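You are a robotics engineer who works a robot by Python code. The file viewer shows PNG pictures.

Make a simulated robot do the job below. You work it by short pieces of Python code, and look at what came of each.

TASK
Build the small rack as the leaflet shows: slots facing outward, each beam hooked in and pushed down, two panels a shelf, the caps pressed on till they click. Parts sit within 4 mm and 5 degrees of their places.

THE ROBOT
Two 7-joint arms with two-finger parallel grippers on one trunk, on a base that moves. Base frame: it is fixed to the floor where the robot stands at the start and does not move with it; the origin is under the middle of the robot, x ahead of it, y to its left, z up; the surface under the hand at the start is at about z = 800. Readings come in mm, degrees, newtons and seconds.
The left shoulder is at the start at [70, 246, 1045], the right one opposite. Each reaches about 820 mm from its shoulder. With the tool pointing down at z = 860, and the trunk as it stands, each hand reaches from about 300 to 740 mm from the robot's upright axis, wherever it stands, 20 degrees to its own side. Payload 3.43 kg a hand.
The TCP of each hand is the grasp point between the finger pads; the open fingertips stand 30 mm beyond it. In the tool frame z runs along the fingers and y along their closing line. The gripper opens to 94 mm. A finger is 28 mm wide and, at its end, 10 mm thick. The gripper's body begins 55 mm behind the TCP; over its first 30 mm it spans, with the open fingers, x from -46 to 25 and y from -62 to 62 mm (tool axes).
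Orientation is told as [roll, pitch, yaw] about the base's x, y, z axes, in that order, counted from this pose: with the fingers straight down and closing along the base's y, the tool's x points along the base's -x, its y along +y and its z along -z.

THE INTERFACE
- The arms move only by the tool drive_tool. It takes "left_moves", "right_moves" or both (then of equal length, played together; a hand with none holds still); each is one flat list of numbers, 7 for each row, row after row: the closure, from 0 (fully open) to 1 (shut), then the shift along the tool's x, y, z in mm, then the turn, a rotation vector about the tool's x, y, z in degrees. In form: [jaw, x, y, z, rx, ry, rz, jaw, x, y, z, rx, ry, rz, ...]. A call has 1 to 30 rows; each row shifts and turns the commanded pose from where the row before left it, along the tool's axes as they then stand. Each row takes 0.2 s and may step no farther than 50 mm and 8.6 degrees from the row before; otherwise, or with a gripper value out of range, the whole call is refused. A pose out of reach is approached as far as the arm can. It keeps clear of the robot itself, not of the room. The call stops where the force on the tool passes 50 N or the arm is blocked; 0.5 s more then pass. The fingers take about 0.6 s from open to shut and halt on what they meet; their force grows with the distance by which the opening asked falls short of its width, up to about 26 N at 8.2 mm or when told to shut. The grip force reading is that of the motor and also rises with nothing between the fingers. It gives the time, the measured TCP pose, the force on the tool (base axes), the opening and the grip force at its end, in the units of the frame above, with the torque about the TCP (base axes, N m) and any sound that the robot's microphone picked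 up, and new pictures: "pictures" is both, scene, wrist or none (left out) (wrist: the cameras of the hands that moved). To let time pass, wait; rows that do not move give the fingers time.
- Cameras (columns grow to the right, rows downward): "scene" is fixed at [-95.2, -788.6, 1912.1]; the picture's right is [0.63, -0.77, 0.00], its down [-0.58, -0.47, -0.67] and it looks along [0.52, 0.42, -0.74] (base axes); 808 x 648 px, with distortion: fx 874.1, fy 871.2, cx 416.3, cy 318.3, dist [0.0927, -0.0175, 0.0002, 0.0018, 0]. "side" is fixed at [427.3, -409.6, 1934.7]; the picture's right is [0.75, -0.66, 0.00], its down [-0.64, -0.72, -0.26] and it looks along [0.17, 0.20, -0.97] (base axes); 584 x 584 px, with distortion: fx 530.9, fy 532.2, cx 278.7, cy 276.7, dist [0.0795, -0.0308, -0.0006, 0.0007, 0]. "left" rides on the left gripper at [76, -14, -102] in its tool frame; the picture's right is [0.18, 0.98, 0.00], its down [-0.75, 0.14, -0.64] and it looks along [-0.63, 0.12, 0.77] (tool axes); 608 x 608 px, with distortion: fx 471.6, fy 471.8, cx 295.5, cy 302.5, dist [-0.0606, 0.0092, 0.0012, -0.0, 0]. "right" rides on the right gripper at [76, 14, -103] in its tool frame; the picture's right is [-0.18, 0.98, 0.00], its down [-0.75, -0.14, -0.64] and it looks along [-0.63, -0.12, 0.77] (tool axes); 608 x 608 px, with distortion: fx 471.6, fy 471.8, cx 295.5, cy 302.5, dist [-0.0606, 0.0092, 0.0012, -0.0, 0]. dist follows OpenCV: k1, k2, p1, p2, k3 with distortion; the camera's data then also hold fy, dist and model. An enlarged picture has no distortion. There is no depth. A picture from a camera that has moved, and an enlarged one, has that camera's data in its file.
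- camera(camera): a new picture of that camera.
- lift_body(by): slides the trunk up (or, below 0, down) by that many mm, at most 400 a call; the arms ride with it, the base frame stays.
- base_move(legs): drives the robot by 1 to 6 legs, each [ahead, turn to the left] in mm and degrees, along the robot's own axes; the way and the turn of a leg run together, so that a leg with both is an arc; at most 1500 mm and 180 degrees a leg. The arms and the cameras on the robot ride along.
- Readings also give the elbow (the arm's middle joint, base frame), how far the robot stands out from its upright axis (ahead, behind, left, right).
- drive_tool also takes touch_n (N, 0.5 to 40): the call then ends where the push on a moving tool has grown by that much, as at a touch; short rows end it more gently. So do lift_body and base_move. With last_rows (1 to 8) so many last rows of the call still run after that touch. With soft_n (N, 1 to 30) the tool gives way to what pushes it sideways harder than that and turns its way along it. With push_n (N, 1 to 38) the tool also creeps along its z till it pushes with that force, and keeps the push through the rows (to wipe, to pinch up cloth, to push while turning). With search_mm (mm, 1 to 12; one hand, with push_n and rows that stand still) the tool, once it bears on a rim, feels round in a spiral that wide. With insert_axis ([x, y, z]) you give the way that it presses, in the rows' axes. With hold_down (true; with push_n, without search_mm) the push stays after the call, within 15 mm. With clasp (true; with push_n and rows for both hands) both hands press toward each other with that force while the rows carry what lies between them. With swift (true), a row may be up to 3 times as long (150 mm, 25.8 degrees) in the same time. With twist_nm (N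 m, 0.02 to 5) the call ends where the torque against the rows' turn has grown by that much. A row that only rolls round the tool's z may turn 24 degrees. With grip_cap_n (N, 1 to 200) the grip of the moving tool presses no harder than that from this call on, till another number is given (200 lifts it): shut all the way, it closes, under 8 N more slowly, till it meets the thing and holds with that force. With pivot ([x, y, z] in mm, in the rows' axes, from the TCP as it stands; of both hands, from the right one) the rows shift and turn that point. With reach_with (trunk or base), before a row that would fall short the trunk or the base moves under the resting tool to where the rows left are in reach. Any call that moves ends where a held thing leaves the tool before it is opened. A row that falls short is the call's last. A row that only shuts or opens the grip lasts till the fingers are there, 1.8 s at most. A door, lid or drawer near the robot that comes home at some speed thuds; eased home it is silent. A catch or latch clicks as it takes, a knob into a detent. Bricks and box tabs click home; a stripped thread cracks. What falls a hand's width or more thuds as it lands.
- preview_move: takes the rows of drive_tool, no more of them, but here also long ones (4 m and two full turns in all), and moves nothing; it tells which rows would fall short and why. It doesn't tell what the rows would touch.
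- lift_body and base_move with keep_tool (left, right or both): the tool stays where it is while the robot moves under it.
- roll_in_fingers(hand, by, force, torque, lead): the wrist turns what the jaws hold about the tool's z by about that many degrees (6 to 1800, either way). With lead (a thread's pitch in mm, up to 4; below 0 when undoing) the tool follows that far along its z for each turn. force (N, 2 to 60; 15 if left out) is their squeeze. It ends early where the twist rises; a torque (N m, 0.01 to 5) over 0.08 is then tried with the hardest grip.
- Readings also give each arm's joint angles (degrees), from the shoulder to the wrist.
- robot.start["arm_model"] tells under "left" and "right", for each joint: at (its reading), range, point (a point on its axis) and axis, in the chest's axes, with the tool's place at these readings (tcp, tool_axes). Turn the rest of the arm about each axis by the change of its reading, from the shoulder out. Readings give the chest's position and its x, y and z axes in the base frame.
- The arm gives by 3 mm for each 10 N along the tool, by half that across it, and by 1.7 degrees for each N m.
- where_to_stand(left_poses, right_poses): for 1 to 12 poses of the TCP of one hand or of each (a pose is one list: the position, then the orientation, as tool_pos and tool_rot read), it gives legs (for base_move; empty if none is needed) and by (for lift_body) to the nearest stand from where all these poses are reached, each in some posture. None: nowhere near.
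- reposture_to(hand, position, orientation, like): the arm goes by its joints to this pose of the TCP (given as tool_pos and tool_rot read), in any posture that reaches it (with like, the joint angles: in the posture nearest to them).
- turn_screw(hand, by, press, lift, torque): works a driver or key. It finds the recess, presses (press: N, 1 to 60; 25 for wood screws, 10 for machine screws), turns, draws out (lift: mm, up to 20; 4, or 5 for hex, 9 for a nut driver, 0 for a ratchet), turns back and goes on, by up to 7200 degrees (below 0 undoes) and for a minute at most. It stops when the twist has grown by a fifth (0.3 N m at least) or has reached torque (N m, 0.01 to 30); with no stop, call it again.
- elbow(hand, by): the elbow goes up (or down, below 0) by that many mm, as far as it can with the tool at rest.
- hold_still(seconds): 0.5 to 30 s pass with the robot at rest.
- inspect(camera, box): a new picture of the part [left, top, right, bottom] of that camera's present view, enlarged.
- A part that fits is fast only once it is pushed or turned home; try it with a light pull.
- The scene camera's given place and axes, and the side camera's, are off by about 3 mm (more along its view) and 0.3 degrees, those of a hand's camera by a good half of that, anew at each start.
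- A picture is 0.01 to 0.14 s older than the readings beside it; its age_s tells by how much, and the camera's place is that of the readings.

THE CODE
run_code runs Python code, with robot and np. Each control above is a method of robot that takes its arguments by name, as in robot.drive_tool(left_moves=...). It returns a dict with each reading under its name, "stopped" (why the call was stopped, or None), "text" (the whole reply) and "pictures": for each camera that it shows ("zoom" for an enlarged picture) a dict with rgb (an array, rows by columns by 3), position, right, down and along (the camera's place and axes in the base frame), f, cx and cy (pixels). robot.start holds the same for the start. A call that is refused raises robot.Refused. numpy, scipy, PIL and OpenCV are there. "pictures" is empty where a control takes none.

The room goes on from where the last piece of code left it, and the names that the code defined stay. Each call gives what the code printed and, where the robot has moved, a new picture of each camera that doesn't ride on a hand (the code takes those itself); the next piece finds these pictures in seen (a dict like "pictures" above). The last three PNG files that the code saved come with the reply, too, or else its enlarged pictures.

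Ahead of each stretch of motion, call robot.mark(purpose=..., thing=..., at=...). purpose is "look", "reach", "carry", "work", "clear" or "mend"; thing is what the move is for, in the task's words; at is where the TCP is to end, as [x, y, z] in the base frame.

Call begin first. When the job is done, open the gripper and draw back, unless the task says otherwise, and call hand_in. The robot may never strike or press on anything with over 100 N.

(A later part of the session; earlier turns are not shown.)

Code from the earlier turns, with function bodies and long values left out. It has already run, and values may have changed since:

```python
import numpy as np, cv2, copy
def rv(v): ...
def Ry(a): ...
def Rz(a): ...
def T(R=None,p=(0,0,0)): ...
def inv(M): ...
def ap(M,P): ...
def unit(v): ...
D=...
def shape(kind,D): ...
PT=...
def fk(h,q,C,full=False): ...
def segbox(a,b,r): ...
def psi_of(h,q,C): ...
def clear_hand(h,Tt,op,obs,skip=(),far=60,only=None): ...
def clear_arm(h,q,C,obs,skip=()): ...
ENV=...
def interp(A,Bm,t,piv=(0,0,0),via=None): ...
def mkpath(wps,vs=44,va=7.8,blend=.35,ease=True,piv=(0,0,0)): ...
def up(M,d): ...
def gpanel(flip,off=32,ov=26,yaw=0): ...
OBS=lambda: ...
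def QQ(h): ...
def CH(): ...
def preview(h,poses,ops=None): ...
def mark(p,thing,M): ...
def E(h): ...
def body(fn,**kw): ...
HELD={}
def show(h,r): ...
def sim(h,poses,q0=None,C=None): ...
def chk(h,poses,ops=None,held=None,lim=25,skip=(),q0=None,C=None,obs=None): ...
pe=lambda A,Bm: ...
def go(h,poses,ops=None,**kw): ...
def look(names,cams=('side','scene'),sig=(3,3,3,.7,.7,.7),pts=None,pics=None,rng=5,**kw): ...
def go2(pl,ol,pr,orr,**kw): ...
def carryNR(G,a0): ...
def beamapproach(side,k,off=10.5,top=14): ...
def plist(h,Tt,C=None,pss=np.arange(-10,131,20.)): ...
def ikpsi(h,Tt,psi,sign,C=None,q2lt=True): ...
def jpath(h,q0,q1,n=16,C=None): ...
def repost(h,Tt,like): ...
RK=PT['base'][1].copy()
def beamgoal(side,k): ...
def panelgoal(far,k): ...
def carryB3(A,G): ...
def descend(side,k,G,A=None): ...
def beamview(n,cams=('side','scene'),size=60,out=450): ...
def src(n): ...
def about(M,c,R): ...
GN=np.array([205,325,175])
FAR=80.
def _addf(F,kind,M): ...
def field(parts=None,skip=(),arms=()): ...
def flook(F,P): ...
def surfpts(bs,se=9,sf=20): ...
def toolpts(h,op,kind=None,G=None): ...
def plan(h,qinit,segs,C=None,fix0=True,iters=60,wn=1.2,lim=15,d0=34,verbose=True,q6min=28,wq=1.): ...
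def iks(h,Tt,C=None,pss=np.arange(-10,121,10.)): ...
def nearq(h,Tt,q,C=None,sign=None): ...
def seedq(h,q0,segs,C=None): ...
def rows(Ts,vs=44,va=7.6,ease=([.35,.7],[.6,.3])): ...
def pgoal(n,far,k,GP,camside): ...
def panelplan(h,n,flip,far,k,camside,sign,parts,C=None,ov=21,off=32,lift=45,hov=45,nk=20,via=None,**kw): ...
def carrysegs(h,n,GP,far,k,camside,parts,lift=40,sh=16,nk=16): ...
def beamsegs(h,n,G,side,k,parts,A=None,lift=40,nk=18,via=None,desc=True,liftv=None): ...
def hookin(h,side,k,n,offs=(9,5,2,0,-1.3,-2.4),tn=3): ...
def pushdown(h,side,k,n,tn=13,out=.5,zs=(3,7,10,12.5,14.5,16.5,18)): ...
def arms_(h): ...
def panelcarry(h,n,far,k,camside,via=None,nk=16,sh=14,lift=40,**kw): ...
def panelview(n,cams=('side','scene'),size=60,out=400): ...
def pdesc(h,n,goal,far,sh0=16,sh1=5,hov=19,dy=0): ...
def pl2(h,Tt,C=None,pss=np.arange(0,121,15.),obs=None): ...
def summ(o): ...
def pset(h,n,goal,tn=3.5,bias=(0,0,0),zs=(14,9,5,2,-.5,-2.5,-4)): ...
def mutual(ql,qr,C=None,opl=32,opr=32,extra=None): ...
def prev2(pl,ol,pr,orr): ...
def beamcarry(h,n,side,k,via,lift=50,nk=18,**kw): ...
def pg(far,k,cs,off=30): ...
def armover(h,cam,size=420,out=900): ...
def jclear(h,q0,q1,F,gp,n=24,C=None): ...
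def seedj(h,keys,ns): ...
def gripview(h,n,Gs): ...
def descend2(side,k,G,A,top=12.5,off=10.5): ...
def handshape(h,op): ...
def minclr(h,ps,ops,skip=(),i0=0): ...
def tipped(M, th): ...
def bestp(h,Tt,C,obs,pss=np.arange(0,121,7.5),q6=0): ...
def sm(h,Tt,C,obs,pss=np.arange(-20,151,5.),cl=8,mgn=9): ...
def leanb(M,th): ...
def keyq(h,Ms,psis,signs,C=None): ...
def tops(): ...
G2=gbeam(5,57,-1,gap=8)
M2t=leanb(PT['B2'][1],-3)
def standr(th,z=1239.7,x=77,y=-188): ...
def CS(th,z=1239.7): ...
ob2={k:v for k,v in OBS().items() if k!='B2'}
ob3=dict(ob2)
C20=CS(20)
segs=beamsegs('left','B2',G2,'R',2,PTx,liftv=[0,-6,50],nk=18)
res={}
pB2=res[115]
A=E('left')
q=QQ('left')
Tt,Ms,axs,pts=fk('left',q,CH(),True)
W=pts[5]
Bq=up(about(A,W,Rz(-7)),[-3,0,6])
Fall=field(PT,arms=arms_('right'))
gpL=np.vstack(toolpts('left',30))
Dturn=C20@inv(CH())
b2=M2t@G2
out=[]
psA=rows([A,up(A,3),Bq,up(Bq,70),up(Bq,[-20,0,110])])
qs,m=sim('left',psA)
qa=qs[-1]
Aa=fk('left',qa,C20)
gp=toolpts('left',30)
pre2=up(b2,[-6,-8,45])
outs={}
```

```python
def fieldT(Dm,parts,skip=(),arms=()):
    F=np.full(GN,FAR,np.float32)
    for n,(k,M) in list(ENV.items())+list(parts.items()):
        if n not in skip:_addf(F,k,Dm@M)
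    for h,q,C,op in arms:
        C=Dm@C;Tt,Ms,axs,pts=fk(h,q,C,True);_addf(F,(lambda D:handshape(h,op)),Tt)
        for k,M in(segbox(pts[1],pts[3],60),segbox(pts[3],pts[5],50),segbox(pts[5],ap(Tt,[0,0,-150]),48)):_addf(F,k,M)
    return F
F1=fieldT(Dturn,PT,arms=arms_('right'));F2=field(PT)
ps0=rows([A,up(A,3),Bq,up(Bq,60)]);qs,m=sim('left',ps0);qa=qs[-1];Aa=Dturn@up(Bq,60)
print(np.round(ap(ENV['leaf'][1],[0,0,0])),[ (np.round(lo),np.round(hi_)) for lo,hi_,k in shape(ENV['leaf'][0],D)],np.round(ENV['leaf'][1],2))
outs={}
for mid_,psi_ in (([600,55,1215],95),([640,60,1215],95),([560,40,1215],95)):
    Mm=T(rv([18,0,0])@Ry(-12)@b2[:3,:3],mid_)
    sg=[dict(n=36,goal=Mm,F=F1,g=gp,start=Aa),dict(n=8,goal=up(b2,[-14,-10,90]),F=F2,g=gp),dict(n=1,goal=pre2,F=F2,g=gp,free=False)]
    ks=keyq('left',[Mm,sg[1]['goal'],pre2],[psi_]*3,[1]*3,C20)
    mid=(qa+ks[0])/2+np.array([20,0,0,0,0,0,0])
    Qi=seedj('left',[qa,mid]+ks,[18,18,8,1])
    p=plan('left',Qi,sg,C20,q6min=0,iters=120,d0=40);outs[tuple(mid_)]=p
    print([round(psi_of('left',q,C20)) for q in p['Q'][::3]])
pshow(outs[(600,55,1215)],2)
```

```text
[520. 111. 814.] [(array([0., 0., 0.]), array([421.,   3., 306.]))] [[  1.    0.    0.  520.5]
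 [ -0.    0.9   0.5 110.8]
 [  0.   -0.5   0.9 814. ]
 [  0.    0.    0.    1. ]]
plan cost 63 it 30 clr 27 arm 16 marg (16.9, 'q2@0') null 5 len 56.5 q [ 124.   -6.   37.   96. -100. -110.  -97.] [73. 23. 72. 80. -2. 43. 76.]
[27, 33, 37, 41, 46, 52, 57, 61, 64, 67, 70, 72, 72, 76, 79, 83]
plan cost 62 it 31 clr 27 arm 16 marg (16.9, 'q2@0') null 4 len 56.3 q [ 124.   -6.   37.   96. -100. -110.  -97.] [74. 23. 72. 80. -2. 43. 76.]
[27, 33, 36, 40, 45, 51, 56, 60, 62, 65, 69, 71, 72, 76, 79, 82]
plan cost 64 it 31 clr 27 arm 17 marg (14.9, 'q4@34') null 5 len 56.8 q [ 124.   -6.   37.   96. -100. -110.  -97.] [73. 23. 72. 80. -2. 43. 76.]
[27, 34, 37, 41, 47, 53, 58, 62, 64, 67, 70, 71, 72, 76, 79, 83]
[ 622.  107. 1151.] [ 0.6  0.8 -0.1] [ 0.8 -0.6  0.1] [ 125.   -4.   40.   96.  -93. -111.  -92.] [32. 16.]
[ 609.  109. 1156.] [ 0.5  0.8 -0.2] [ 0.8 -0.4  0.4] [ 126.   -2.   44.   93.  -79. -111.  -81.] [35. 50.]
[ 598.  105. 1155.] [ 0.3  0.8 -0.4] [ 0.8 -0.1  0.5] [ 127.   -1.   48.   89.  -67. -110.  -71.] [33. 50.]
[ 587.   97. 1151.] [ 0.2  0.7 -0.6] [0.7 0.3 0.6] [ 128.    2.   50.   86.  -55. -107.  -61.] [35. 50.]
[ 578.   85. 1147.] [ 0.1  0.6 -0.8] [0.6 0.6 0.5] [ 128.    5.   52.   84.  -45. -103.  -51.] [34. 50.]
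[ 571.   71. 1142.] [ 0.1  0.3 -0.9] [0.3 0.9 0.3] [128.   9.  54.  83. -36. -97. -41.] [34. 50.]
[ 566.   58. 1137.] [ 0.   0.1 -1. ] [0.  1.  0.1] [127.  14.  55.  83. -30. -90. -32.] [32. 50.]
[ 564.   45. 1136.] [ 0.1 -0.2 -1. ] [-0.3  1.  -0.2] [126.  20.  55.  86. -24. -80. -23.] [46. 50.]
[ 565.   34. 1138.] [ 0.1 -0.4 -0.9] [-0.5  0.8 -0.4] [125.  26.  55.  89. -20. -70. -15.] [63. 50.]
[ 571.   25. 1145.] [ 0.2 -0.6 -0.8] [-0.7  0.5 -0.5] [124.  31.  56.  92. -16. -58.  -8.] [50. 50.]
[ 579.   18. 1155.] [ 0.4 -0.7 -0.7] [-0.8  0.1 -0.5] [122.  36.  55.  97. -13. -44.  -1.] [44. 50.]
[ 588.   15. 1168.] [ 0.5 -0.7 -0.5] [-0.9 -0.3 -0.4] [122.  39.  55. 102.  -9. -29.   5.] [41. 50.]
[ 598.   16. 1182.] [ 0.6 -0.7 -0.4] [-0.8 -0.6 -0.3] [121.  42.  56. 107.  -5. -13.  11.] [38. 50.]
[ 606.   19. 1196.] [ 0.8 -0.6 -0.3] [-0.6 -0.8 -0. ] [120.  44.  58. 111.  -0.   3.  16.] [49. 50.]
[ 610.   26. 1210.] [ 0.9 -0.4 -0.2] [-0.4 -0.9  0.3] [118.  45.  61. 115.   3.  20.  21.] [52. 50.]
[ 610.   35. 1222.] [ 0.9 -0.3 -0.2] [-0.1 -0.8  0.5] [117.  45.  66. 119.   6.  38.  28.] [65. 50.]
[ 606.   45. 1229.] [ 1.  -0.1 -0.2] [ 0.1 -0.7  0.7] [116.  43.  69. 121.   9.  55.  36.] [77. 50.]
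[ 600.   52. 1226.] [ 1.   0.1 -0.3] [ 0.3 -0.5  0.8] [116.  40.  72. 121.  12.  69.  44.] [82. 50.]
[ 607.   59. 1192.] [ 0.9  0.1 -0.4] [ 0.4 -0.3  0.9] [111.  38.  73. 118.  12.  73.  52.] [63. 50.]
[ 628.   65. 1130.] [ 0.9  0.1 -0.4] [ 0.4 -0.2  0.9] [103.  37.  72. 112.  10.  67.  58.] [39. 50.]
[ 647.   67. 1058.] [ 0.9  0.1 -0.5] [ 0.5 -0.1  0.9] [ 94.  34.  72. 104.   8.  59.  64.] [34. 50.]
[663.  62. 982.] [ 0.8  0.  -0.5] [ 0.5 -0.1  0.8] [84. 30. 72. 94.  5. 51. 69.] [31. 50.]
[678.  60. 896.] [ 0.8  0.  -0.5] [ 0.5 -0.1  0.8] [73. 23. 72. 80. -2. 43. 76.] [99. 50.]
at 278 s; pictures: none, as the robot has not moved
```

```python
pU=outs[(640,60,1215)]
qg=sim('left',[interp(pre2,b2,.5),b2],pU['Q'][-1],C20)[0][-1];print(np.round(qg),psi_of('left',qg,C20))
Qi=pB2['Q'].copy();Qi+= (qg-Qi[0])*np.linspace(1,.7,len(Qi))[:,None]
p=plan('left',Qi,segs,C20,q6min=15);print([round(psi_of('left',q,C20)) for q in p['Q'][::2]]);pshow(p,3)
ps=rows(p['T']);qs,m=sim('left',ps,qg,C20);print(m,[round(psi_of('left',q,C20)) for q in qs[::2]],np.round(qs[-1]))
print('R2');pl2('left',beamgoal('R',2)@G2,C20,pss=np.arange(100,166,7.5),obs=ob2)
```

```text
[68. 20. 73. 70. -7. 38. 81.] 83.85076177176282
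plan cost 18 it 11 clr 21 arm 25 marg (18.2, 'q2@22') null 3 len 15.2 q [68. 20. 73. 70. -7. 38. 81.] [ 43.  -5. 119.  78. -12.  21. 126.]
[84, 82, 84, 87, 91, 95, 101, 109, 117, 127, 136, 144]
[684.  65. 876.] [ 0.8  0.  -0.5] [ 0.5 -0.1  0.8] [71. 21. 72. 75. -4. 40. 78.] [99. 50.]
[695.  61. 960.] [ 0.9 -0.  -0.5] [0.5 0.1 0.9] [78. 26. 75. 84.  4. 41. 77.] [31. 50.]
[ 712.   59. 1061.] [ 0.9 -0.1 -0.4] [0.4 0.3 0.8] [82. 30. 84. 88. 13. 37. 83.] [32. 50.]
[ 722.   39. 1153.] [ 0.9 -0.2 -0.3] [0.4 0.6 0.7] [83. 30. 94. 89. 20. 34. 90.] [21. 50.]
[ 723.  -37. 1186.] [ 0.9 -0.3 -0.2] [0.4 0.8 0.5] [ 77.  22. 103.  89.  16.  35. 102.] [27. 50.]
[ 710. -130. 1188.] [ 0.9 -0.4 -0.1] [0.5 0.8 0.3] [ 67.  11. 111.  87.   8.  34. 113.] [37. 35.]
[ 693. -209. 1180.] [ 0.9 -0.5 -0. ] [0.5 0.9 0. ] [ 56.  -1. 117.  84.  -3.  32. 122.] [36. 28.]
[ 689. -220. 1096.] [ 0.9 -0.5  0. ] [0.5 0.9 0. ] [ 43.  -5. 119.  78. -12.  21. 126.] [99. 26.]
(18.4, 'q2@18') [83, 83, 86, 90, 95, 103, 113, 126, 139, 143] [ 44.  -5. 119.  78. -13.  21. 127.]
R2
   100 [[71, 3, 87, 78, -43, 31, -170], [71, 3, 87, 78, 153, -31, 26]] [ 322.  149. 1142.] (11.7, 'P4')
   107 [[66, 3, 92, 78, 154, -28, 17]] [ 314.  146. 1121.] (12.7, 'P4')
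   115 [[61, 3, 98, 78, 156, -26, 7]] [ 305.  140. 1100.] (13.9, 'P4')
   122 [[56, 2, 104, 78, -32, 23, 164], [56, 2, 104, 78, 159, -23, -4]] [ 296.  132. 1082.] (15.3, 'P4')
   130 [[51, 1, 110, 78, -26, 21, 152]] [ 286.  122. 1064.] (17.0, 'P4')
   137 [[46, -1, 115, 78, -19, 20, 139]] [ 276.  109. 1049.] (17.1, 'P4')
   145 [[42, -4, 121, 78, -10, 19, 124]] [ 265.   94. 1035.] (17.1, 'P4')
   152 [[37, -6, 126, 78, -1, 19, 108]] [ 255.   77. 1024.] (17.0, 'P4')
   160 [[33, -10, 131, 78, 8, 19, 92], [33, -10, 131, 78, -163, -19, -78]] [ 245.   59. 1015.] (17.0, 'P4')
at 278 s; pictures: none, as the robot has not moved
```

```python
Di=inv(Dturn)
Ts=[Di@M for M in pU['T'][:37]]
rel_=[A,up(A,3),interp(up(A,5),Bq,.5),Bq]
ps1=[A,up(A,2.5)]+mkpath([up(A,2.5),interp(up(A,5),Bq,.5),Bq,up(Bq,28)]+Ts[:12],vs=36,va=7.6,blend=.3,ease=([.3,.45,.6,.8],[.7,.4]))
ps2=rows(Ts[11:],va=8.0,ease=([.5,.8],[.6,.3]))
ops1=[18,26]+[26]*(len(ps1)-2)
print(len(ps1),len(ps2))
chk('left',ps1[2:],26,lim=30)
for i in range(2,9):print(i,clear_hand('left',ps1[i],26,OBS())[:2])
qs,m=sim('left',ps1+ps2);print(m);print(np.round(qs[::4]),np.round(qs[-1]))
chk('left',ps2,26,q0=qs[len(ps1)-1],lim=40)
print(min(mutual(q,QQ('right')) for q in qs))
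qr=QQ('right');print('right',np.round(qr),psi_of('right',qr,CH()),np.round(E('right'),2))
for th in (2,8,14,20):
    C=CS(th);M=fk('right',qr,C);print(th,np.round(M[:3,3]),clear_hand('right',M,32,OBS())[:2],clear_arm('right',qr,C,OBS())[:1], 'keep',np.round(nearq('right',E('right'),qr,C)))
```

```text
24 36
rows 22 margin (13.1, 'q2@0') maxstep 5 min|q6| 99
  hand-B6 10.0@2; arm-P1 12.7@0; hand-P1 16.5@2; hand-A3 21.9@0; hand-P4 27.1@0
  q first [ 115.1   -9.9   32.5   91.1  -94.7 -115.9  -89.5] last [128.    8.8  52.7  81.1 -36.  -99.  -41. ] psi [27, 27, 29, 31, 34, 35, 37, 38, 40, 42, 43]
2 [(10.5, 'B6'), (21.9, 'A3')]
3 [(10.6, 'B6'), (18.7, 'P1')]
4 [(10.0, 'B6'), (16.5, 'P1')]
5 [(16.9, 'P1'), (24.2, 'B6')]
6 [(31.5, 'P1'), (34.8, 'P4')]
7 [(34.2, 'P1'), (35.6, 'P4')]
8 [(35.1, 'P1'), (37.0, 'B6')]
(12.8, 'q2@0')
[[ 114.  -10.   32.   90.  -92. -118.  -88.]
 [ 118.   -9.   34.   93. -100. -112.  -93.]
 [ 125.   -3.   42.   95.  -87. -112.  -87.]
 [ 127.   -1.   47.   90.  -70. -111.  -73.]
 [ 128.    2.   50.   85.  -55. -108.  -60.]
 [ 128.    6.   52.   82.  -42. -103.  -47.]
 [ 128.   10.   53.   81.  -35.  -98.  -39.]
 [ 127.   16.   54.   82.  -26.  -88.  -27.]
 [ 125.   24.   55.   84.  -19.  -74.  -16.]
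 [ 123.   30.   55.   89.  -14.  -58.   -5.]
 [ 121.   36.   55.   94.   -9.  -38.    4.]
 [ 120.   39.   56.  100.   -3.  -16.   13.]
 [ 118.   41.   59.  106.    4.    8.   20.]
 [ 116.   40.   65.  110.    9.   33.   29.]
 [ 114.   37.   71.  112.   13.   58.   41.]] [113.  35.  73. 111.  15.  67.  48.]
rows 36 margin (32.4, 'q4@32') maxstep 6 min|q6| 1
  hand-B6 33.6@2; hand-P4 34.4@3
  q first [127.9   9.5  52.9  80.9 -34.6 -98.  -39.3] last [112.7  34.7  72.6 110.8  14.9  67.3  48.3] psi [44, 49, 54, 59, 61, 64, 66, 70, 71]
213.3234907900242
right [105.  81.  49. 129.  -6.  65.  41.] 78.79258461402374 [[   0.6    0.2    0.8  604.8]
 [   0.5   -0.9   -0.1 -515.3]
 [   0.7    0.5   -0.6  999.2]
 [   0.     0.     0.     1. ]]
2 [ 603. -518.  999.] [(60.0, 'A5'), (60.0, 'A6')] [(186.3, 'A6')] keep [ 98.  82.  56. 129.  -6.  65.  40.]
8 [ 635. -461.  999.] [(60.0, 'A5'), (64.0, 'A6')] [(165.8, 'P1')] keep [115.  96.  39. 133.  -8.  65.  35.]
14 [ 660. -401.  999.] [(60.0, 'A1'), (60.0, 'A2')] [(115.8, 'P1')] keep [ 96. 108.  56. 137.  -9.  62.  35.]
20 [ 679. -340.  999.] [(43.2, 'B1'), (46.7, 'P1')] [(64.9, 'P1')] keep [ 92. 120.  58. 140. -10.  59.  34.]
at 278 s; pictures: none, as the robot has not moved
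```

```python
import time
PTp=dict(PT);PTp['B2']=('beam',beamgoal('R',2))
def trypanel(n,far,fl,off,cs,psi0,psi1,s0,s1,parts,C,q6min=20):
    GP=gpanel(fl,off=off,ov=21)
    sg,gp_=carrysegs('right',n,GP,far,2,cs,parts,lift=90,sh=14,nk=18)
    q0=ikpsi('right',parts[n][1]@GP,psi0,s0,C)
    if q0 is None:return None
    ks=keyq('right',[sg[0]['goal'],sg[1]['goal'],sg[2]['goal']],[psi0,psi1,psi1],[s0,s1,s1],C)
    if any(k is None for k in ks):return None
    mid=(ks[0]+ks[1])/2+np.array([25,0,0,5,0,0,0])
    Qi=seedj('right',[q0,ks[0],mid,ks[1],ks[2]],[2,9,9,sg[2]['n']])
    print(n,'far',far,'fl',fl,'off',off,'cs',cs,s0,s1,end=' ')
    p=plan('right',Qi,sg,C,fix0=False,q6min=q6min if s0==s1 else 0,iters=50);p.update(goal=gp_,GP=GP);print('     psi',[round(psi_of('right',q,C)) for q in p['Q'][::4]]);return p
RP={}
t0=time.time()
for n in ('A6','A5'):
  for fl,s0 in ((1,1),(1,-1),(-1,1),(-1,-1)):
    for cs in (1,-1):
        RP[n,1,fl,cs,s0]=trypanel(n,1,fl,31,cs,50,25,s0,s0,PTp,C20)
print(time.time()-t0)
```

```text
A6 far 1 fl 1 off 31 cs 1 1 1 plan cost 27 it 12 clr 14 arm 21 marg (8.2, 'q1@2') null 8 len 18.2 q [139.  73.   9.  79.  92.  72.  -9.] [136.  -9.  17. 118.   8.  95.  47.]
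     psi [56, 56, 47, 33, 19, 6]
A6 far 1 fl 1 off 31 cs -1 1 1 plan cost 61 it 16 clr 12 arm 19 marg (13.7, 'q2@21') null 6 len 33.3 q [107.  84.  54.  79.  71.  85. -11.] [ 131.   -9.   24.  109.   11.   97. -143.]
     psi [74, 85, 60, 32, 18, 13]
A6 far 1 fl 1 off 31 cs 1 -1 -1 plan cost 27 it 14 clr 14 arm 21 marg (9.6, 'q1@2') null 10 len 18.3 q [ 140.   68.    2.   79.  -43.  -67. -153.] [ 136.   -9.   17.  118. -115.  -95.  -76.]
     psi [49, 49, 38, 25, 13, 6]
A6 far 1 fl 1 off 31 cs -1 -1 -1 plan cost 35 it 22 clr 14 arm 14 marg (23.0, 'q4@15') null 3 len 18.6 q [ 100.   84.   62.   79.  -60.  -86. -141.] [  94.   29.   65.  109. -140. -120.   64.]
     psi [76, 94, 96, 87, 76, 75]
A6 far 1 fl -1 off 31 cs 1 1 1 plan cost 58 it 8 clr 16 arm 21 marg (11.5, 'q7@0') null 4 len 33.1 q [ 91.  70.  68.  57.  77.  86. 160.] [136.  -8.  17. 118.   8.  95.  47.]
     psi [71, 78, 55, 29, 13, 7]
A6 far 1 fl -1 off 31 cs -1 1 1 plan cost 147 it 22 clr 15 arm 18 marg (11.7, 'q2@21') null 10 len 47.5 q [ 49.  67. 133.  57.  43. 103. 153.] [ 132.  -11.   23.  109.   13.   95. -141.]
     psi [101, 102, 59, 17, 4, 11]
A6 far 1 fl -1 off 31 cs 1 -1 -1 plan cost 56 it 11 clr 16 arm 21 marg (14.1, 'q2@21') null 4 len 33.1 q [118.  50.   3.  57. -12. -66.  10.] [ 136.   -9.   17.  118. -115.  -95.  -76.]
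     psi [25, 26, 13, 6, 6, 6]
A6 far 1 fl -1 off 31 cs -1 -1 -1 plan cost 24 it 23 clr 14 arm 19 marg (31.2, 'q5@21') null 0 len 18.2 q [ 90.  70.  70.  57. -53. -86.  31.] [ 103.   25.   56.  109. -133. -119.   72.]
     psi [72, 87, 85, 79, 71, 65]
A5 far 1 fl 1 off 31 cs 1 1 1 plan cost 19 it 47 clr 15 arm 18 marg (23.1, 'q4@20') null 0 len 18.1 q [77. 44. 96. 52. 55. 97.  0.] [114.  30.  43. 118. -31. 116.   1.]
     psi [91, 91, 84, 74, 64, 56]
A5 far 1 fl 1 off 31 cs -1 1 1 plan cost 59 it 20 clr 12 arm 19 marg (14.2, 'q2@21') null 3 len 33.4 q [ 74.  44. 100.  52.  51.  99.  -1.] [ 131.   -9.   25.  109.   10.   97. -144.]
     psi [95, 88, 58, 31, 18, 14]
A5 far 1 fl 1 off 31 cs 1 -1 -1 plan cost 19 it 23 clr 15 arm 19 marg (23.1, 'q4@20') null 1 len 18.0 q [  90.   42.   67.   52.  -51.  -86. -126.] [ 115.   29.   42.  118. -133. -116. -101.]
     psi [70, 74, 71, 65, 59, 54]
A5 far 1 fl 1 off 31 cs -1 -1 -1 plan cost 31 it 22 clr 14 arm 13 marg (23.5, 'q5@21') null 3 len 18.7 q [  83.   44.   82.   52.  -59.  -92. -122.] [  94.   30.   65.  109. -140. -120.   64.]
     psi [81, 87, 90, 83, 76, 76]
Traceback (most recent call last):
  File "code237", line 19, in <module>
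    RP[n,1,fl,cs,s0]=trypanel(n,1,fl,31,cs,50,25,s0,s0,PTp,C20)
                     ~~~~~~~~^^^^^^^^^^^^^^^^^^^^^^^^^^^^^^^^^^
  File "code237", line 6, in trypanel
    q0=ikpsi('right',parts[n][1]@GP,psi0,s0,C)
  File "code99", line 3, in ikpsi
    Q,mg,El=ikall(h,Tt,CH() if C is None else C,np.array([float(psi)]))
    ^^^^^^^
TypeError: cannot unpack non-iterable NoneType object
at 278 s; pictures: none, as the robot has not moved
```

```python
pl2('right',pg(1,2,1,31),C20,pss=np.arange(0,91,7.5),obs=ob3)
print(clear_hand('right',pg(1,2,1,31),10,ob3)[:4])
for off in (20,25,36,42): print(off,sm('right',pg(1,2,1,off),C20,ob3),clear_hand('right',pg(1,2,1,off),10,ob3)[:2])
print('near');pl2('right',pg(0,2,1,6),C20,pss=np.arange(0,121,15.),obs=ob3)
for n,other in (('A6','A5'),('A5','A6')):
    P2=dict(PTp);P2[other]=('panel',panelgoal(1,2))
    for off in (6,20,31):
        try: RP[n,0,1,1,1,off]=trypanel(n,0,1,off,1,60,45,1,1,P2,C20)
        except Exception as e: print(e)
```

```text
0 [[132, -14, 12, 114, 10, 92, 53], [132, -14, 12, 114, -115, -92, -72]] [ 417. -247. 1404.] (16.4, 'P1')
   7 [[130, -8, 15, 114, 5, 96, 46], [130, -8, 15, 114, -117, -96, -75]] [ 436. -272. 1402.] (16.4, 'P1')
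   15 [[128, -1, 19, 114, -1, 101, 39], [128, -1, 19, 114, -119, -101, -79]] [ 453. -298. 1397.] (16.4, 'P1')
   22 [[126, 5, 22, 114, -7, 104, 32], [126, 5, 22, 114, -121, -104, -82]] [ 469. -324. 1387.] (16.4, 'P1')
   30 [[123, 11, 26, 114, -13, 108, 25], [123, 11, 26, 114, -124, -108, -86]] [ 483. -350. 1374.] (12.9, 'P1')
   37 [[120, 17, 30, 114, -19, 110, 18], [120, 17, 30, 114, -128, -110, -90]] [ 494. -374. 1358.] (7.5, 'P1')
   45 [[116, 23, 35, 114, -25, 112, 12], [116, 23, 35, 114, -131, -112, -95]] [ 503. -398. 1338.] (2.9, 'P1')
   52 [[112, 28, 40, 114, -31, 114, 5], [112, 28, 40, 114, -136, -114, -100]] [ 509. -420. 1316.] (-0.6, 'P1')
   60 [[106, 33, 47, 114, -36, 114, -1], [106, 33, 47, 114, -140, -114, -105]] [ 512. -440. 1292.] (-2.6, 'P1')
   67 [[100, 37, 54, 114, -41, 114, -7], [100, 37, 54, 114, -145, -114, -111]] [ 512. -458. 1265.] (-2.9, 'P1')
   75 [[93, 40, 62, 114, -45, 113, -12], [93, 40, 62, 114, -151, -113, -118]] [ 510. -473. 1237.] (-2.2, 'P1')
   82 [[85, 43, 71, 114, -49, 112, -17], [85, 43, 71, 114, -156, -112, -124]] [ 504. -485. 1209.] (-0.9, 'P1')
   90 [[76, 45, 80, 114, -53, 110, -22], [76, 45, 80, 114, -162, -110, -131]] [ 496. -494. 1179.] (1.0, 'P1')
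[(13.2, 'B2'), (15.6, 'P4'), (17.8, 'B6'), (18.7, 'P1')]
20 +[5:40,115:140]-[5:40] [(4.6, 'P4'), (7.3, 'B6')]
25 +[5:35,110:140]-[5:35] [(9.6, 'P4'), (12.0, 'B6')]
36 +[0:30,115:135]-[0:30] [(8.2, 'B2'), (16.2, 'P1')]
42 (5) [(2.2, 'B2'), (10.2, 'P1')]
near
   15 [[134, -13, 31, 128, 7, 119, 37], [134, -13, 31, 128, -92, -119, -62]] [ 407. -244. 1413.] (118.0, 'P1')
   30 [[126, -1, 34, 128, -12, 133, 19], [126, -1, 34, 128, -94, -133, -63]] [ 454. -289. 1389.] (117.1, 'P1')
   45 [[117, 10, 40, 128, -33, 146, -2], [117, 10, 40, 128, -96, -146, -65]] [ 490. -334. 1352.] (96.8, 'P1')
   60 [[107, 20, 47, 128, -55, 156, -23], [107, 20, 47, 128, -101, -156, -70]] [ 512. -378. 1303.] (76.3, 'P1')
   75 [[95, 29, 57, 128, -72, 159, -40], [95, 29, 57, 128, -112, -159, -81]] [ 519. -416. 1246.] (61.0, 'P1')
   90 [[80, 35, 70, 128, -81, 153, -49], [80, 35, 70, 128, -132, -153, -100]] [ 510. -447. 1185.] (64.8, 'P1')
   105 [[62, 38, 85, 128, -85, 142, -52], [62, 38, 85, 128, -154, -142, -121]] [ 486. -469. 1124.] (80.4, 'B2')
   120 [[44, 37, 101, 128, -87, 129, -54]] [ 448. -479. 1067.] (99.0, 'B2')
A6 far 0 fl 1 off 6 cs 1 1 1 plan cost 24 it 16 clr 25 arm 50 marg (13.6, 'q4@20') null 1 len 18.2 q [104.  78.  53.  71.  77.  83. -13.] [127.   6.  37. 129. -15. 131.  13.]
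     psi [70, 86, 81, 67, 51, 36]
A6 far 0 fl 1 off 20 cs 1 1 1 plan cost 24 it 20 clr 24 arm 50 marg (11.4, 'q4@20') null 1 len 18.2 q [108.  81.  52.  75.  74.  84. -12.] [127.   8.  36. 131. -18. 133.  12.]
     psi [72, 88, 83, 69, 52, 37]
A6 far 0 fl 1 off 31 cs 1 1 1 plan cost 26 it 18 clr 23 arm 50 marg (9.7, 'q4@20') null 2 len 18.2 q [110.  84.  50.  79.  72.  84. -11.] [127.  11.  35. 133. -21. 133.  11.]
     psi [74, 90, 84, 70, 53, 38]
A5 far 0 fl 1 off 6 cs 1 1 1 plan cost 21 it 11 clr 25 arm 50 marg (13.6, 'q4@20') null 0 len 18.2 q [82. 36. 82. 37. 68. 93. -5.] [129.   3.  36. 129. -10. 128.  18.]
     psi [80, 80, 72, 59, 45, 32]
A5 far 0 fl 1 off 20 cs 1 1 1 plan cost 21 it 7 clr 25 arm 50 marg (11.4, 'q4@20') null 0 len 18.2 q [85. 40. 76. 46. 73. 90.  0.] [132.   2.  33. 131.  -8. 126.  22.]
     psi [76, 77, 69, 56, 41, 28]
A5 far 0 fl 1 off 31 cs 1 1 1 plan cost 22 it 7 clr 25 arm 50 marg (9.7, 'q4@20') null 0 len 18.2 q [87. 43. 74. 52. 74. 89.  4.] [133.   2.  31. 133.  -8. 125.  24.]
     psi [75, 76, 68, 55, 40, 27]
at 278 s; pictures: none, as the robot has not moved
```

```python
GP6=gpanel(1,off=31,ov=21);a6=PT['A6'][1]@GP6;print(np.round(a6,2))
Fr=field(PT);gpr=toolpts('right',32)
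wait=up(a6,95)
sg=[dict(n=10,goal=wait,F=Fr,g=gpr,start=E('right'))]
pr=plan('right',seedc('right',QQ('right'),sg),sg,d0=40);pr['T'][0]=E('right');pshow(pr,2)
psR=rows(pr['T'],vs=30,va=5)
qs,m=sim('right',psR);print(len(psR),m,np.round(qs[-1]),psi_of('right',qs[-1],CH()))
eq=[CH()@inv(CS(th))@wait for th in np.linspace(2.2,20,10)]
q2_,m=sim('right',eq,qs[-1]);print(m,np.round(q2_[-1]),psi_of('right',q2_[-1],CH()))
qg=sim('right',[up(a6,60),up(a6,30),a6],q2_[-1],C20)[0][-1];print('grasp',np.round(qg),psi_of('right',qg,C20))
sg,gp_=carrysegs('right','A6',GP6,1,2,1,PTp,lift=90,sh=14,nk=18)
p0=RP['A6',1,1,1,1];Qi=p0['Q'].copy();Qi+=(qg-Qi[0])*np.linspace(1,.2,len(Qi))[:,None]
p=plan('right',Qi,sg,C20,q6min=20);print([round(psi_of('right',q,C20)) for q in p['Q'][::3]]);pshow(p,2)
```

```text
[[   1.    -0.     0.   696.8]
 [  -0.    -1.     0.  -599.6]
 [   0.     0.    -1.   945.1]
 [   0.     0.     0.     1. ]]
plan cost 12 it 5 clr 56 arm 50 marg (15.2, 'q4@0') null 3 len 7.7 q [105.  81.  49. 129.  -6.  65.  41.] [106.  50.  60.  63.  78.  95. -18.]
[ 616. -524. 1002.] [ 0.8 -0.2 -0.6] [0.6 0.4 0.6] [107.  79.  51. 125.   5.  66.  36.] [61. 50.]
[ 639. -540. 1009.] [ 0.6 -0.2 -0.8] [0.8 0.3 0.5] [110.  73.  53. 116.  26.  70.  26.] [57. 50.]
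[ 659. -557. 1018.] [ 0.4 -0.2 -0.9] [0.9 0.2 0.4] [111.  67.  56. 104.  45.  74.  15.] [56. 50.]
[ 677. -575. 1028.] [ 0.3 -0.2 -1. ] [1.  0.1 0.2] [110.  61.  59.  90.  61.  81.   2.] [62. 50.]
[ 691. -592. 1036.] [ 0.1 -0.1 -1. ] [1.  0.  0.1] [108.  54.  60.  73.  73.  90. -11.] [68. 50.]
15 (16.0, 'q4@0') [106.  50.  59.  63.  79.  95. -18.] 69.49441806131698
(46.4, 'q1@9') [124.  87.  53.  82.  59. 106. -19.] 86.80712506469045
grasp [112.  83.  47.  79.  73.  84. -11.] 73.07576761426466
plan cost 22 it 15 clr 14 arm 21 marg (23.0, 'q4@17') null 2 len 18.0 q [112.  83.  47.  79.  73.  84. -11.] [120.  23.  36. 118. -23. 114.  10.]
[73, 89, 87, 80, 71, 60, 51, 45]
[ 697. -600.  990.] [ 0.  0. -1.] [ 1. -0.  0.] [118.  86.  50.  81.  65.  94. -14.] [99. 50.]
[ 702. -585. 1063.] [ 0. -0. -1.] [1. 0. 0.] [126.  87.  54.  85.  55. 108. -18.] [67. 50.]
[ 714. -537. 1100.] [ 0.1 -0.2 -1. ] [1.  0.1 0.1] [128.  83.  56.  93.  47. 110. -14.] [82. 50.]
[ 722. -481. 1127.] [ 0.3 -0.3 -0.9] [0.9 0.3 0.2] [129.  77.  56. 101.  39. 110. -10.] [82. 50.]
[ 725. -423. 1150.] [ 0.5 -0.4 -0.8] [0.8 0.5 0.3] [130.  70.  55. 108.  31. 110.  -6.] [82. 50.]
[ 724. -364. 1169.] [ 0.6 -0.4 -0.7] [0.7 0.6 0.3] [130.  62.  54. 114.  22. 110.  -2.] [69. 50.]
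[ 718. -306. 1184.] [ 0.8 -0.4 -0.5] [0.5 0.8 0.3] [130.  53.  52. 118.  13. 111.  -0.] [33. 50.]
[ 708. -249. 1190.] [ 0.9 -0.3 -0.3] [0.3 0.9 0.2] [129.  43.  49. 120.   3. 111.   2.] [27. 50.]
[ 696. -198. 1183.] [ 1.  -0.1 -0.1] [0.2 1.  0.1] [128.  34.  46. 121.  -6. 112.   3.] [30. 50.]
[ 685. -165. 1161.] [ 1. -0. -0.] [0. 1. 0.] [126.  27.  41. 121. -16. 112.   5.] [21. 50.]
[ 688. -164. 1116.] [1. 0. 0.] [-0.  1.  0.] [120.  23.  36. 118. -23. 114.  10.] [99. 21.]
at 278 s; pictures: none, as the robot has not moved
```

```python
def withgoal(sg,g):
    s=dict(sg[-1]);s.update(n=1,goal=g,stop=True);s.pop('P',None);return sg+[s]
sg2=withgoal(sg,gp_@GP6)
for ps0 in (73,62,55):
    q0=ikpsi('right',a6,ps0,1,C20)
    ks=keyq('right',[sg2[0]['goal'],sg2[1]['goal'],sg2[2]['goal'],sg2[3]['goal']],[ps0+8,22,22,22],[1]*4,C20)
    mid=(ks[0]+ks[1])/2+np.array([10,0,0,5,0,0,0])
    Qi=seedj('right',[q0,ks[0],mid,ks[1],ks[2],ks[3]],[2,9,9,sg2[2]['n'],1])
    p=plan('right',Qi,sg2,C20,q6min=20,wn=2.5);ps=rows(p['T']);qs,m=sim('right',ps,q0,C20)
    print('  ',m,[round(psi_of('right',q,C20)) for q in qs[::3]],round(psi_of('right',qs[-1],C20)),clear_arm('right',qs[-1],C20,ob3)[0])
    if ps0==73:pshow(p,2)
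```

```text
plan cost 25 it 13 clr 15 arm 9 marg (23.1, 'q4@20') null 2 len 19.0 q [113.  83.  47.  79.  73.  84. -11.] [121.  15.  29. 114. -17. 110.  20.]
   (24.1, 'q4@18') [76, 87, 80, 71, 61, 51, 41, 37] 37 (8.2, 'P1')
[ 697. -600.  990.] [ 0.  0. -1.] [ 1. -0.  0.] [119.  86.  49.  81.  66.  94. -14.] [99. 50.]
[ 707. -580. 1059.] [ 0. -0. -1.] [1. 0. 0.] [126.  85.  53.  84.  57. 106. -17.] [67. 50.]
[ 729. -520. 1088.] [ 0.2 -0.1 -1. ] [1.  0.1 0.1] [126.  79.  54.  90.  53. 104.  -8.] [82. 50.]
[ 744. -454. 1112.] [ 0.3 -0.3 -0.9] [0.9 0.2 0.2] [126.  70.  54.  97.  46. 102.   0.] [72. 50.]
[ 749. -390. 1134.] [ 0.5 -0.4 -0.8] [0.9 0.4 0.3] [126.  61.  53. 102.  37. 103.   7.] [58. 50.]
[ 745. -331. 1156.] [ 0.6 -0.4 -0.6] [0.7 0.6 0.4] [128.  52.  51. 107.  27. 105.  10.] [55. 50.]
[ 735. -279. 1176.] [ 0.8 -0.4 -0.5] [0.6 0.7 0.4] [130.  43.  48. 111.  18. 107.  12.] [32. 50.]
[ 719. -231. 1187.] [ 0.9 -0.3 -0.3] [0.4 0.9 0.3] [131.  34.  44. 115.   8. 109.  13.] [25. 50.]
[ 701. -189. 1181.] [ 1.  -0.2 -0.1] [0.2 1.  0.2] [132.  26.  40. 118.  -0. 109.  13.] [29. 50.]
[ 687. -164. 1159.] [ 1. -0. -0.] [0. 1. 0.] [130.  20.  35. 120.  -9. 109.  15.] [21. 37.]
[ 688. -164. 1116.] [1. 0. 0.] [-0.  1.  0.] [125.  16.  30. 118. -16. 111.  18.] [99. 21.]
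plan cost 27 it 8 clr 14 arm 17 marg (9.7, 'q1@2') null 3 len 18.7 q [135.  77.  16.  79.  85.  76.  -9.] [128.  -2.  18. 114.  -0. 100.  40.]
   (11.2, 'q1@2') [65, 70, 62, 52, 41, 30, 19, 14] 14 (16.5, 'P1')
plan cost 29 it 28 clr 14 arm 17 marg (8.4, 'q1@2') null 8 len 18.9 q [139.  72.   8.  79.  93.  71.  -9.] [131. -10.  14. 114.   7.  95.  49.]
   (9.6, 'q1@2') [57, 57, 48, 39, 28, 18, 7, 2] 2 (16.5, 'P1')
at 278 s; pictures: none, as the robot has not moved
```

```python
for k in (15,14,13):
    ps1=[A,up(A,2.5)]+mkpath([up(A,2.5),interp(up(A,5),Bq,.5),Bq,up(Bq,28)]+Ts[:k+1],vs=36,va=8.2,blend=.3,ease=([.3,.45,.6,.8],[.7,.4]))
    ps2=rows(Ts[k:],va=8.3,ease=([.5,.8],[.6,.3]));print(k,len(ps1),len(ps2))
    if len(ps1)<=30 and len(ps2)<=30:break
ops1=[18,26]+[26]*(len(ps1)-2)
ok=preview('left',ps1,ops1)
if ok and len(ps1)<=30:
    mark('clear','beam for the top shelf, left side',ps1[-1])
    r=go('left',ps1,ops1)
    look(['B6','P3','P4'],sig=(2,2,2,.7,.7,.5),rng=2);print(pe(PT['B6'][1],beamgoal('L',2)));tops();beamview('B6')
```

```text
15 28 29
preview: every row is in reach
t 284.1 left stop: None pos [ 623.2 -104.5 1141.9] F [0.1 0.3 0.9] M [-0.02 -0.01  0.  ] op 26.0 grip 0.0 q [126.  20.  55.  83. -24. -83. -23.] psi 52
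   err [-1.5 -0.5  0.9] [-0.67 -0.12  0.01]
B6 moved [-1.39  2.   -0.19] [-0.09  0.03 -0.01] sd  [0.19 0.24 0.32 0.52 0.1  0.08]  scene:594/0.13 side:397/0.13 alts [(52.9, 0.0), (52.7, 1.5), (52.7, 0.3), (52.5, 1.3), (52.3, 1.4), (40.6, 2.3)]
P3 moved [-0.34 -0.21 -0.02] [-0.44 -0.3   0.07] sd  [1.3  1.13 0.42 0.22 0.25 0.36]  scene:561/0.14 side:340/0.12 alts [(42.4, 0.0), (42.3, 0.3), (42.2, 1.1), (41.9, 0.3), (35.3, 3.1), (30.1, 0.8)]
P4 moved [ 0.43  1.03 -0.19] [-0.28 -0.38  0.37] sd  [0.26 0.39 0.27 0.09 0.06 0.27]  scene:1048/0.15 side:878/0.17 alts [(58.8, 0.0), (58.8, 0.3), (58.7, 0.4), (50.2, 1.9), (49.6, 1.0), (41.7, 1.0)]
[0.12 0.6  0.42] [0.23 0.18 0.1 ]
P1 [-139.8 -100.2    5.8] [-139.8 -100.2  315.8] [  -0.     0.  -179.6]
P2 [ 140.1 -100.1    5.7] [ 140.1 -100.2  315.7] [   0.     0.  -179.8]
P3 [139.5 100.1   5.3] [140.4 100.9 315.3] [-0.1  0.2  1.6]
P4 [-139.8  100.7    5.5] [-139.8  100.9  315.5] [-0.  -0.   1.3]
at 284 s; pictures: scene, side, z.png, a.png
```

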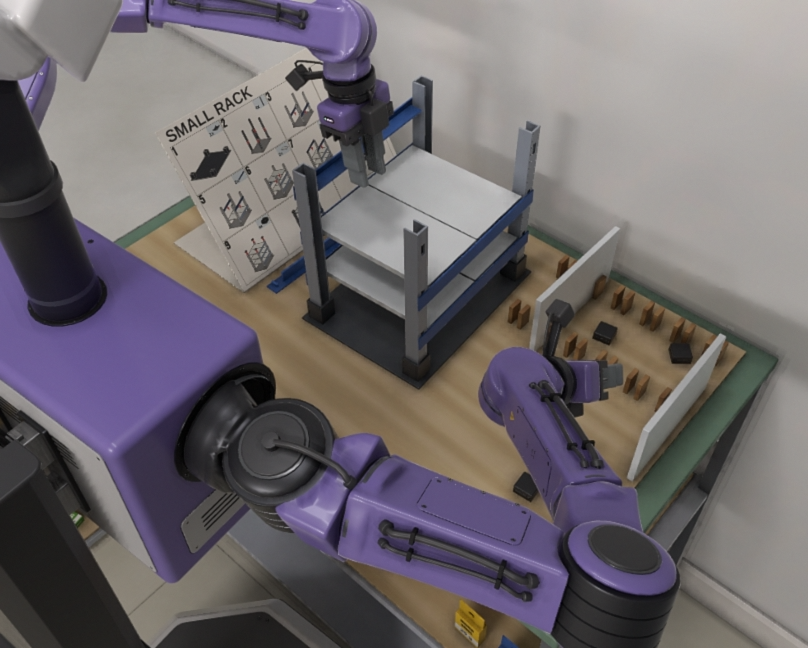

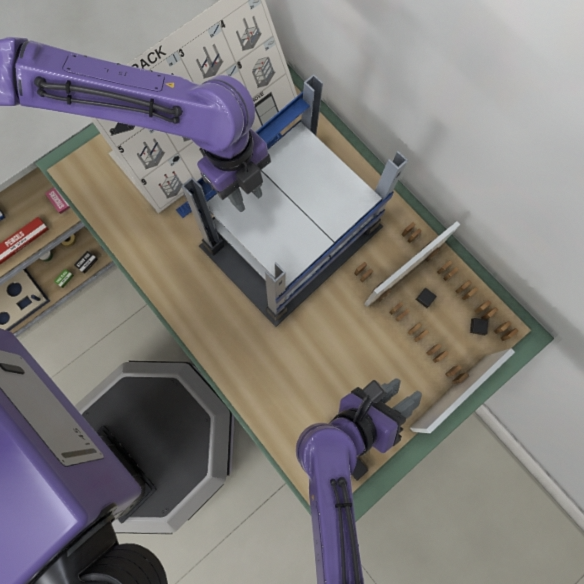

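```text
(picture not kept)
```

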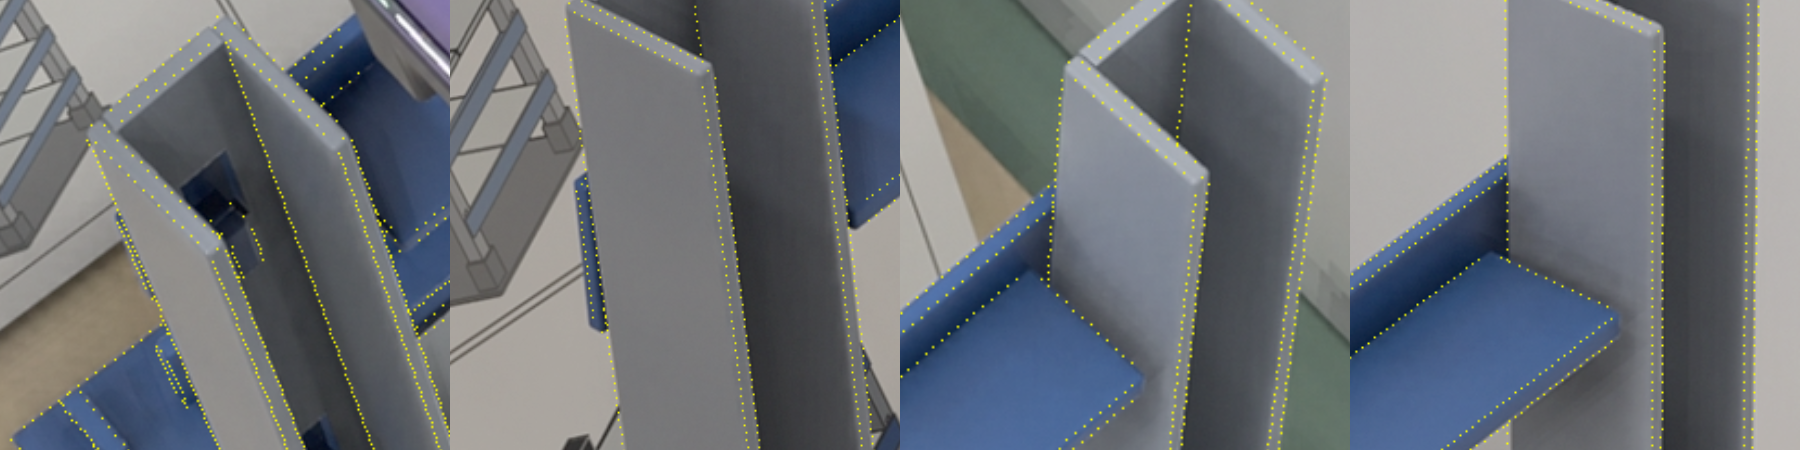

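```python
a0=E('right');best_=[]
rng_=np.random.default_rng(0)
for i in range(60):
    dv=rng_.normal(0,18,3)*(i>0);dr=rng_.normal(0,7,3)*(i>0)
    m_=interp(a0,wait,.5);m_=T(rv(dr)@m_[:3,:3],m_[:3,3]+dv+[0,0,8])
    W_=[T(rv(dr*4*t*(1-t))@interp(a0,wait,t)[:3,:3],interp(a0,wait,t)[:3,3]+(dv+[0,0,8])*4*t*(1-t)) for t in np.linspace(0,1,9)]
    ps=rows(W_,vs=30,va=5);qs,m=sim('right',ps)
    q2_,m2=sim('right',eq,qs[-1]);qg=sim('right',[up(a6,60),up(a6,30),a6],q2_[-1],C20)[0][-1]
    best_.append((round(psi_of('right',qg,C20),1),len(ps),m[0],np.round(dv),np.round(dr),ps))
print([(b[0],b[1],b[2]) for b in best_[:1]]);best_.sort(key=lambda b:abs(b[0]-68)+b[1]*.7)
for b in best_[:5]:print(b[:5])
psR=best_[0][5]
chk('right',psR,32,lim=50)
ps2=rows([E('left')]+Ts[16:],va=8.3,ease=([.5,.8],[.6,.3]));print(len(ps2))
chk('left',ps2,26,lim=40)
prev2(ps2,26,psR,32)
```

```text
[(72.7, 15, 15.8)]
(71.5, 15, 16.8, array([  6.,  -6., -34.]), array([-1., -6.,  8.]))
(71.6, 15, 15.9, array([  1., -13., -23.]), array([10.,  3., -3.]))
(71.1, 16, 16.2, array([ 11.,  -3., -27.]), array([  7., -14.,  -2.]))
(71.8, 15, 16.2, array([ 19., -17.,  14.]), array([ 6., -5.,  1.]))
(71.8, 15, 16.3, array([27., -1., -7.]), array([2., 6., 7.]))
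rows 15 margin (16.8, 'q4@0') maxstep 12 min|q6| 54
  hand-A6 31.0@5
  q first [105.1  81.4  49.4 127.2  -1.9  62.   40.3] last [109.2  49.1  54.2  62.8  83.5  92.7 -17.7] psi [79, 78, 78, 77, 76, 75, 74, 73, 72, 71, 70, 69, 67, 66, 66]
29
rows 29 margin (32.4, 'q4@25') maxstep 7 min|q6| 1
  
  q first [125.8  20.1  54.6  82.9 -22.6 -81.3 -21.4] last [112.8  34.6  72.5 110.7  14.9  67.3  48.4] psi [52, 56, 59, 61, 63, 64, 67, 69, 71, 72]
preview: every row is in reach
at 284 s; pictures: scene, side
```

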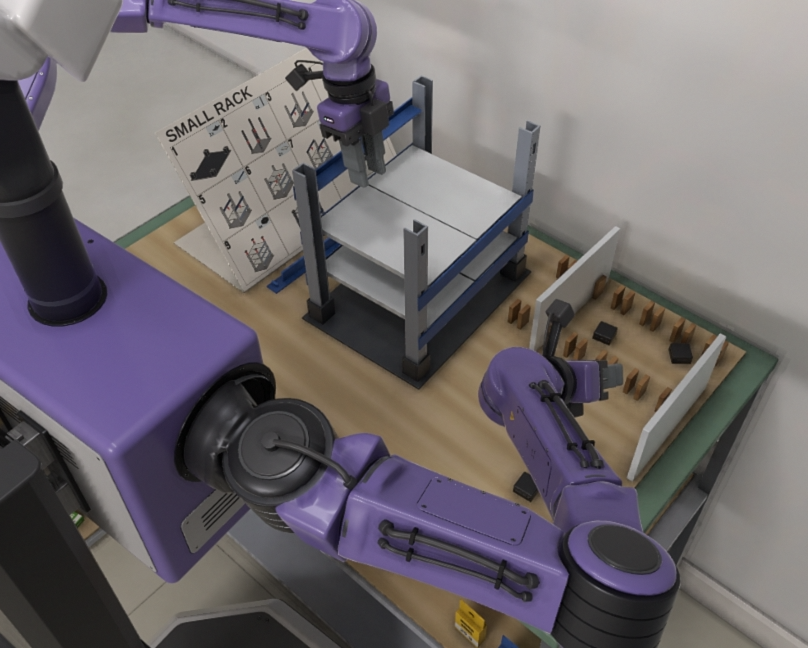

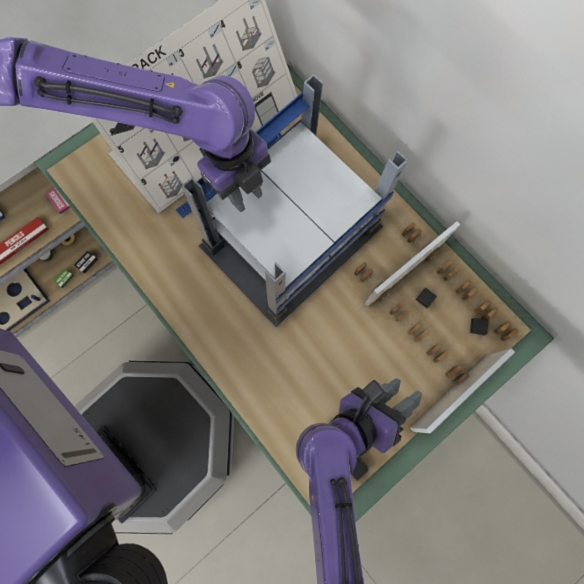

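```python
psR=rows(pr['T'],vs=26,va=4)
print(len(psR))
mark('reach','beam for the top shelf, right side',ps2[-1])
r=go2(ps2,30,psR,32)
```

```text
18
t 290.3 left stop: None pos [ 689.5 -122.8 1215. ] F [-0.6  0.  -1. ] M [ 0.   -0.03 -0.01] op 30.2 grip 0.1 q [111.  36.  74. 111.  14.  68.  48.] psi 74
   err [-0.1  1.1 -0.2] [-0.41  0.   -0.08]
t 290.3 right stop: None pos [ 695.3 -600.3 1039.8] F [-0.2  0.4  0. ] M [-0.01  0.01  0.  ] op 31.5 grip 0.0 q [107.  50.  59.  63.  80.  95. -18.] psi 69
   err [-1.5 -0.7 -0.3] [ 0.1   0.1  -0.09]
at 290 s; pictures: scene, side
```

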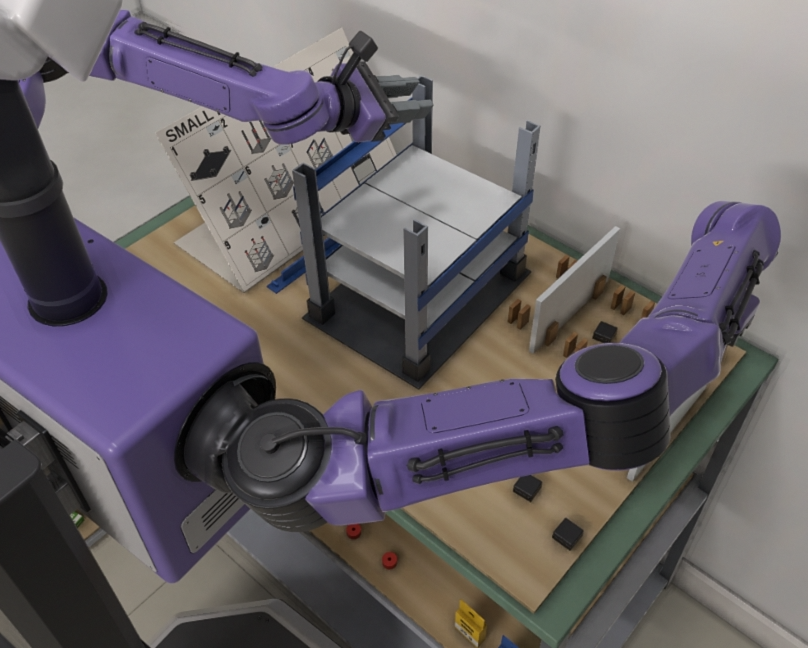

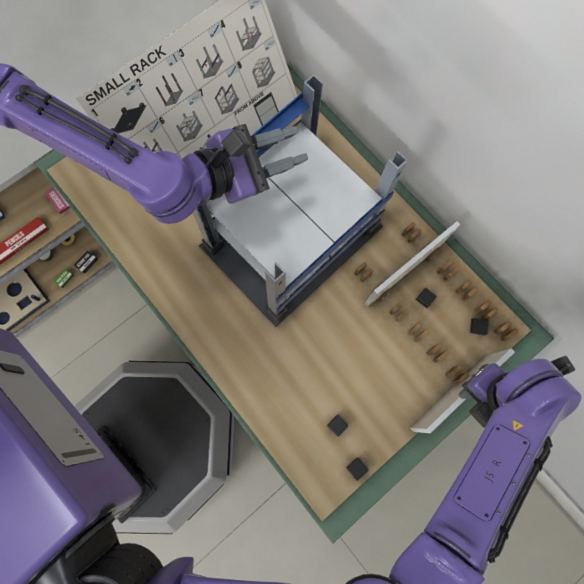

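```python
ql=QQ('left');mn=99
for th in (2,6,10,14,18,21):
    C=CS(th);M=fk('left',ql,C);a_,b_=clear_hand('left',M,30,OBS())[0],clear_arm('left',ql,C,OBS())[0];print(th,np.round(M[:3,3]),a_,b_);mn=min(mn,a_[0],b_[0])
if mn>35:
    mark('reach','beam for the top shelf, right side',Dturn@E('left'))
    r=body('base_move',legs=[[0,18]],keep_tool='right');show('left',r);show('right',r)
```

```text
2 [ 689. -124. 1214.] (60.0, 'B6') (104.6, 'P4')
6 [ 683.  -82. 1214.] (60.0, 'B6') (98.6, 'P4')
10 [ 674.  -40. 1214.] (60.0, 'B6') (99.3, 'P4')
14 [ 662.    1. 1214.] (60.0, 'B6') (104.1, 'P4')
18 [ 647.   42. 1214.] (60.0, 'B6') (116.2, 'P4')
21 [ 634.   71. 1214.] (60.0, 'B6') (129.1, 'P4')
base_move stop: None [76.1, -190.1, 20.4] [79.2, -188.7, 1240.1] t 294.0
t 294.0 left stop: None pos [ 637.3   65.  1215.5] F [-0.2  0.3  0. ] M [ 0.01  0.01 -0.01] op 30.2 grip 0.1 q [111.  35.  74. 111.  14.  68.  48.] psi 73
t 294.0 right stop: None pos [ 697.7 -599.5 1039.8] F [-0.3 -0.4 -0.1] M [-0.03 -0.05  0.01] op 31.5 grip 0.1 q [125.  88.  52.  82.  58. 106. -19.] psi 87
at 294 s; pictures: scene, side
```

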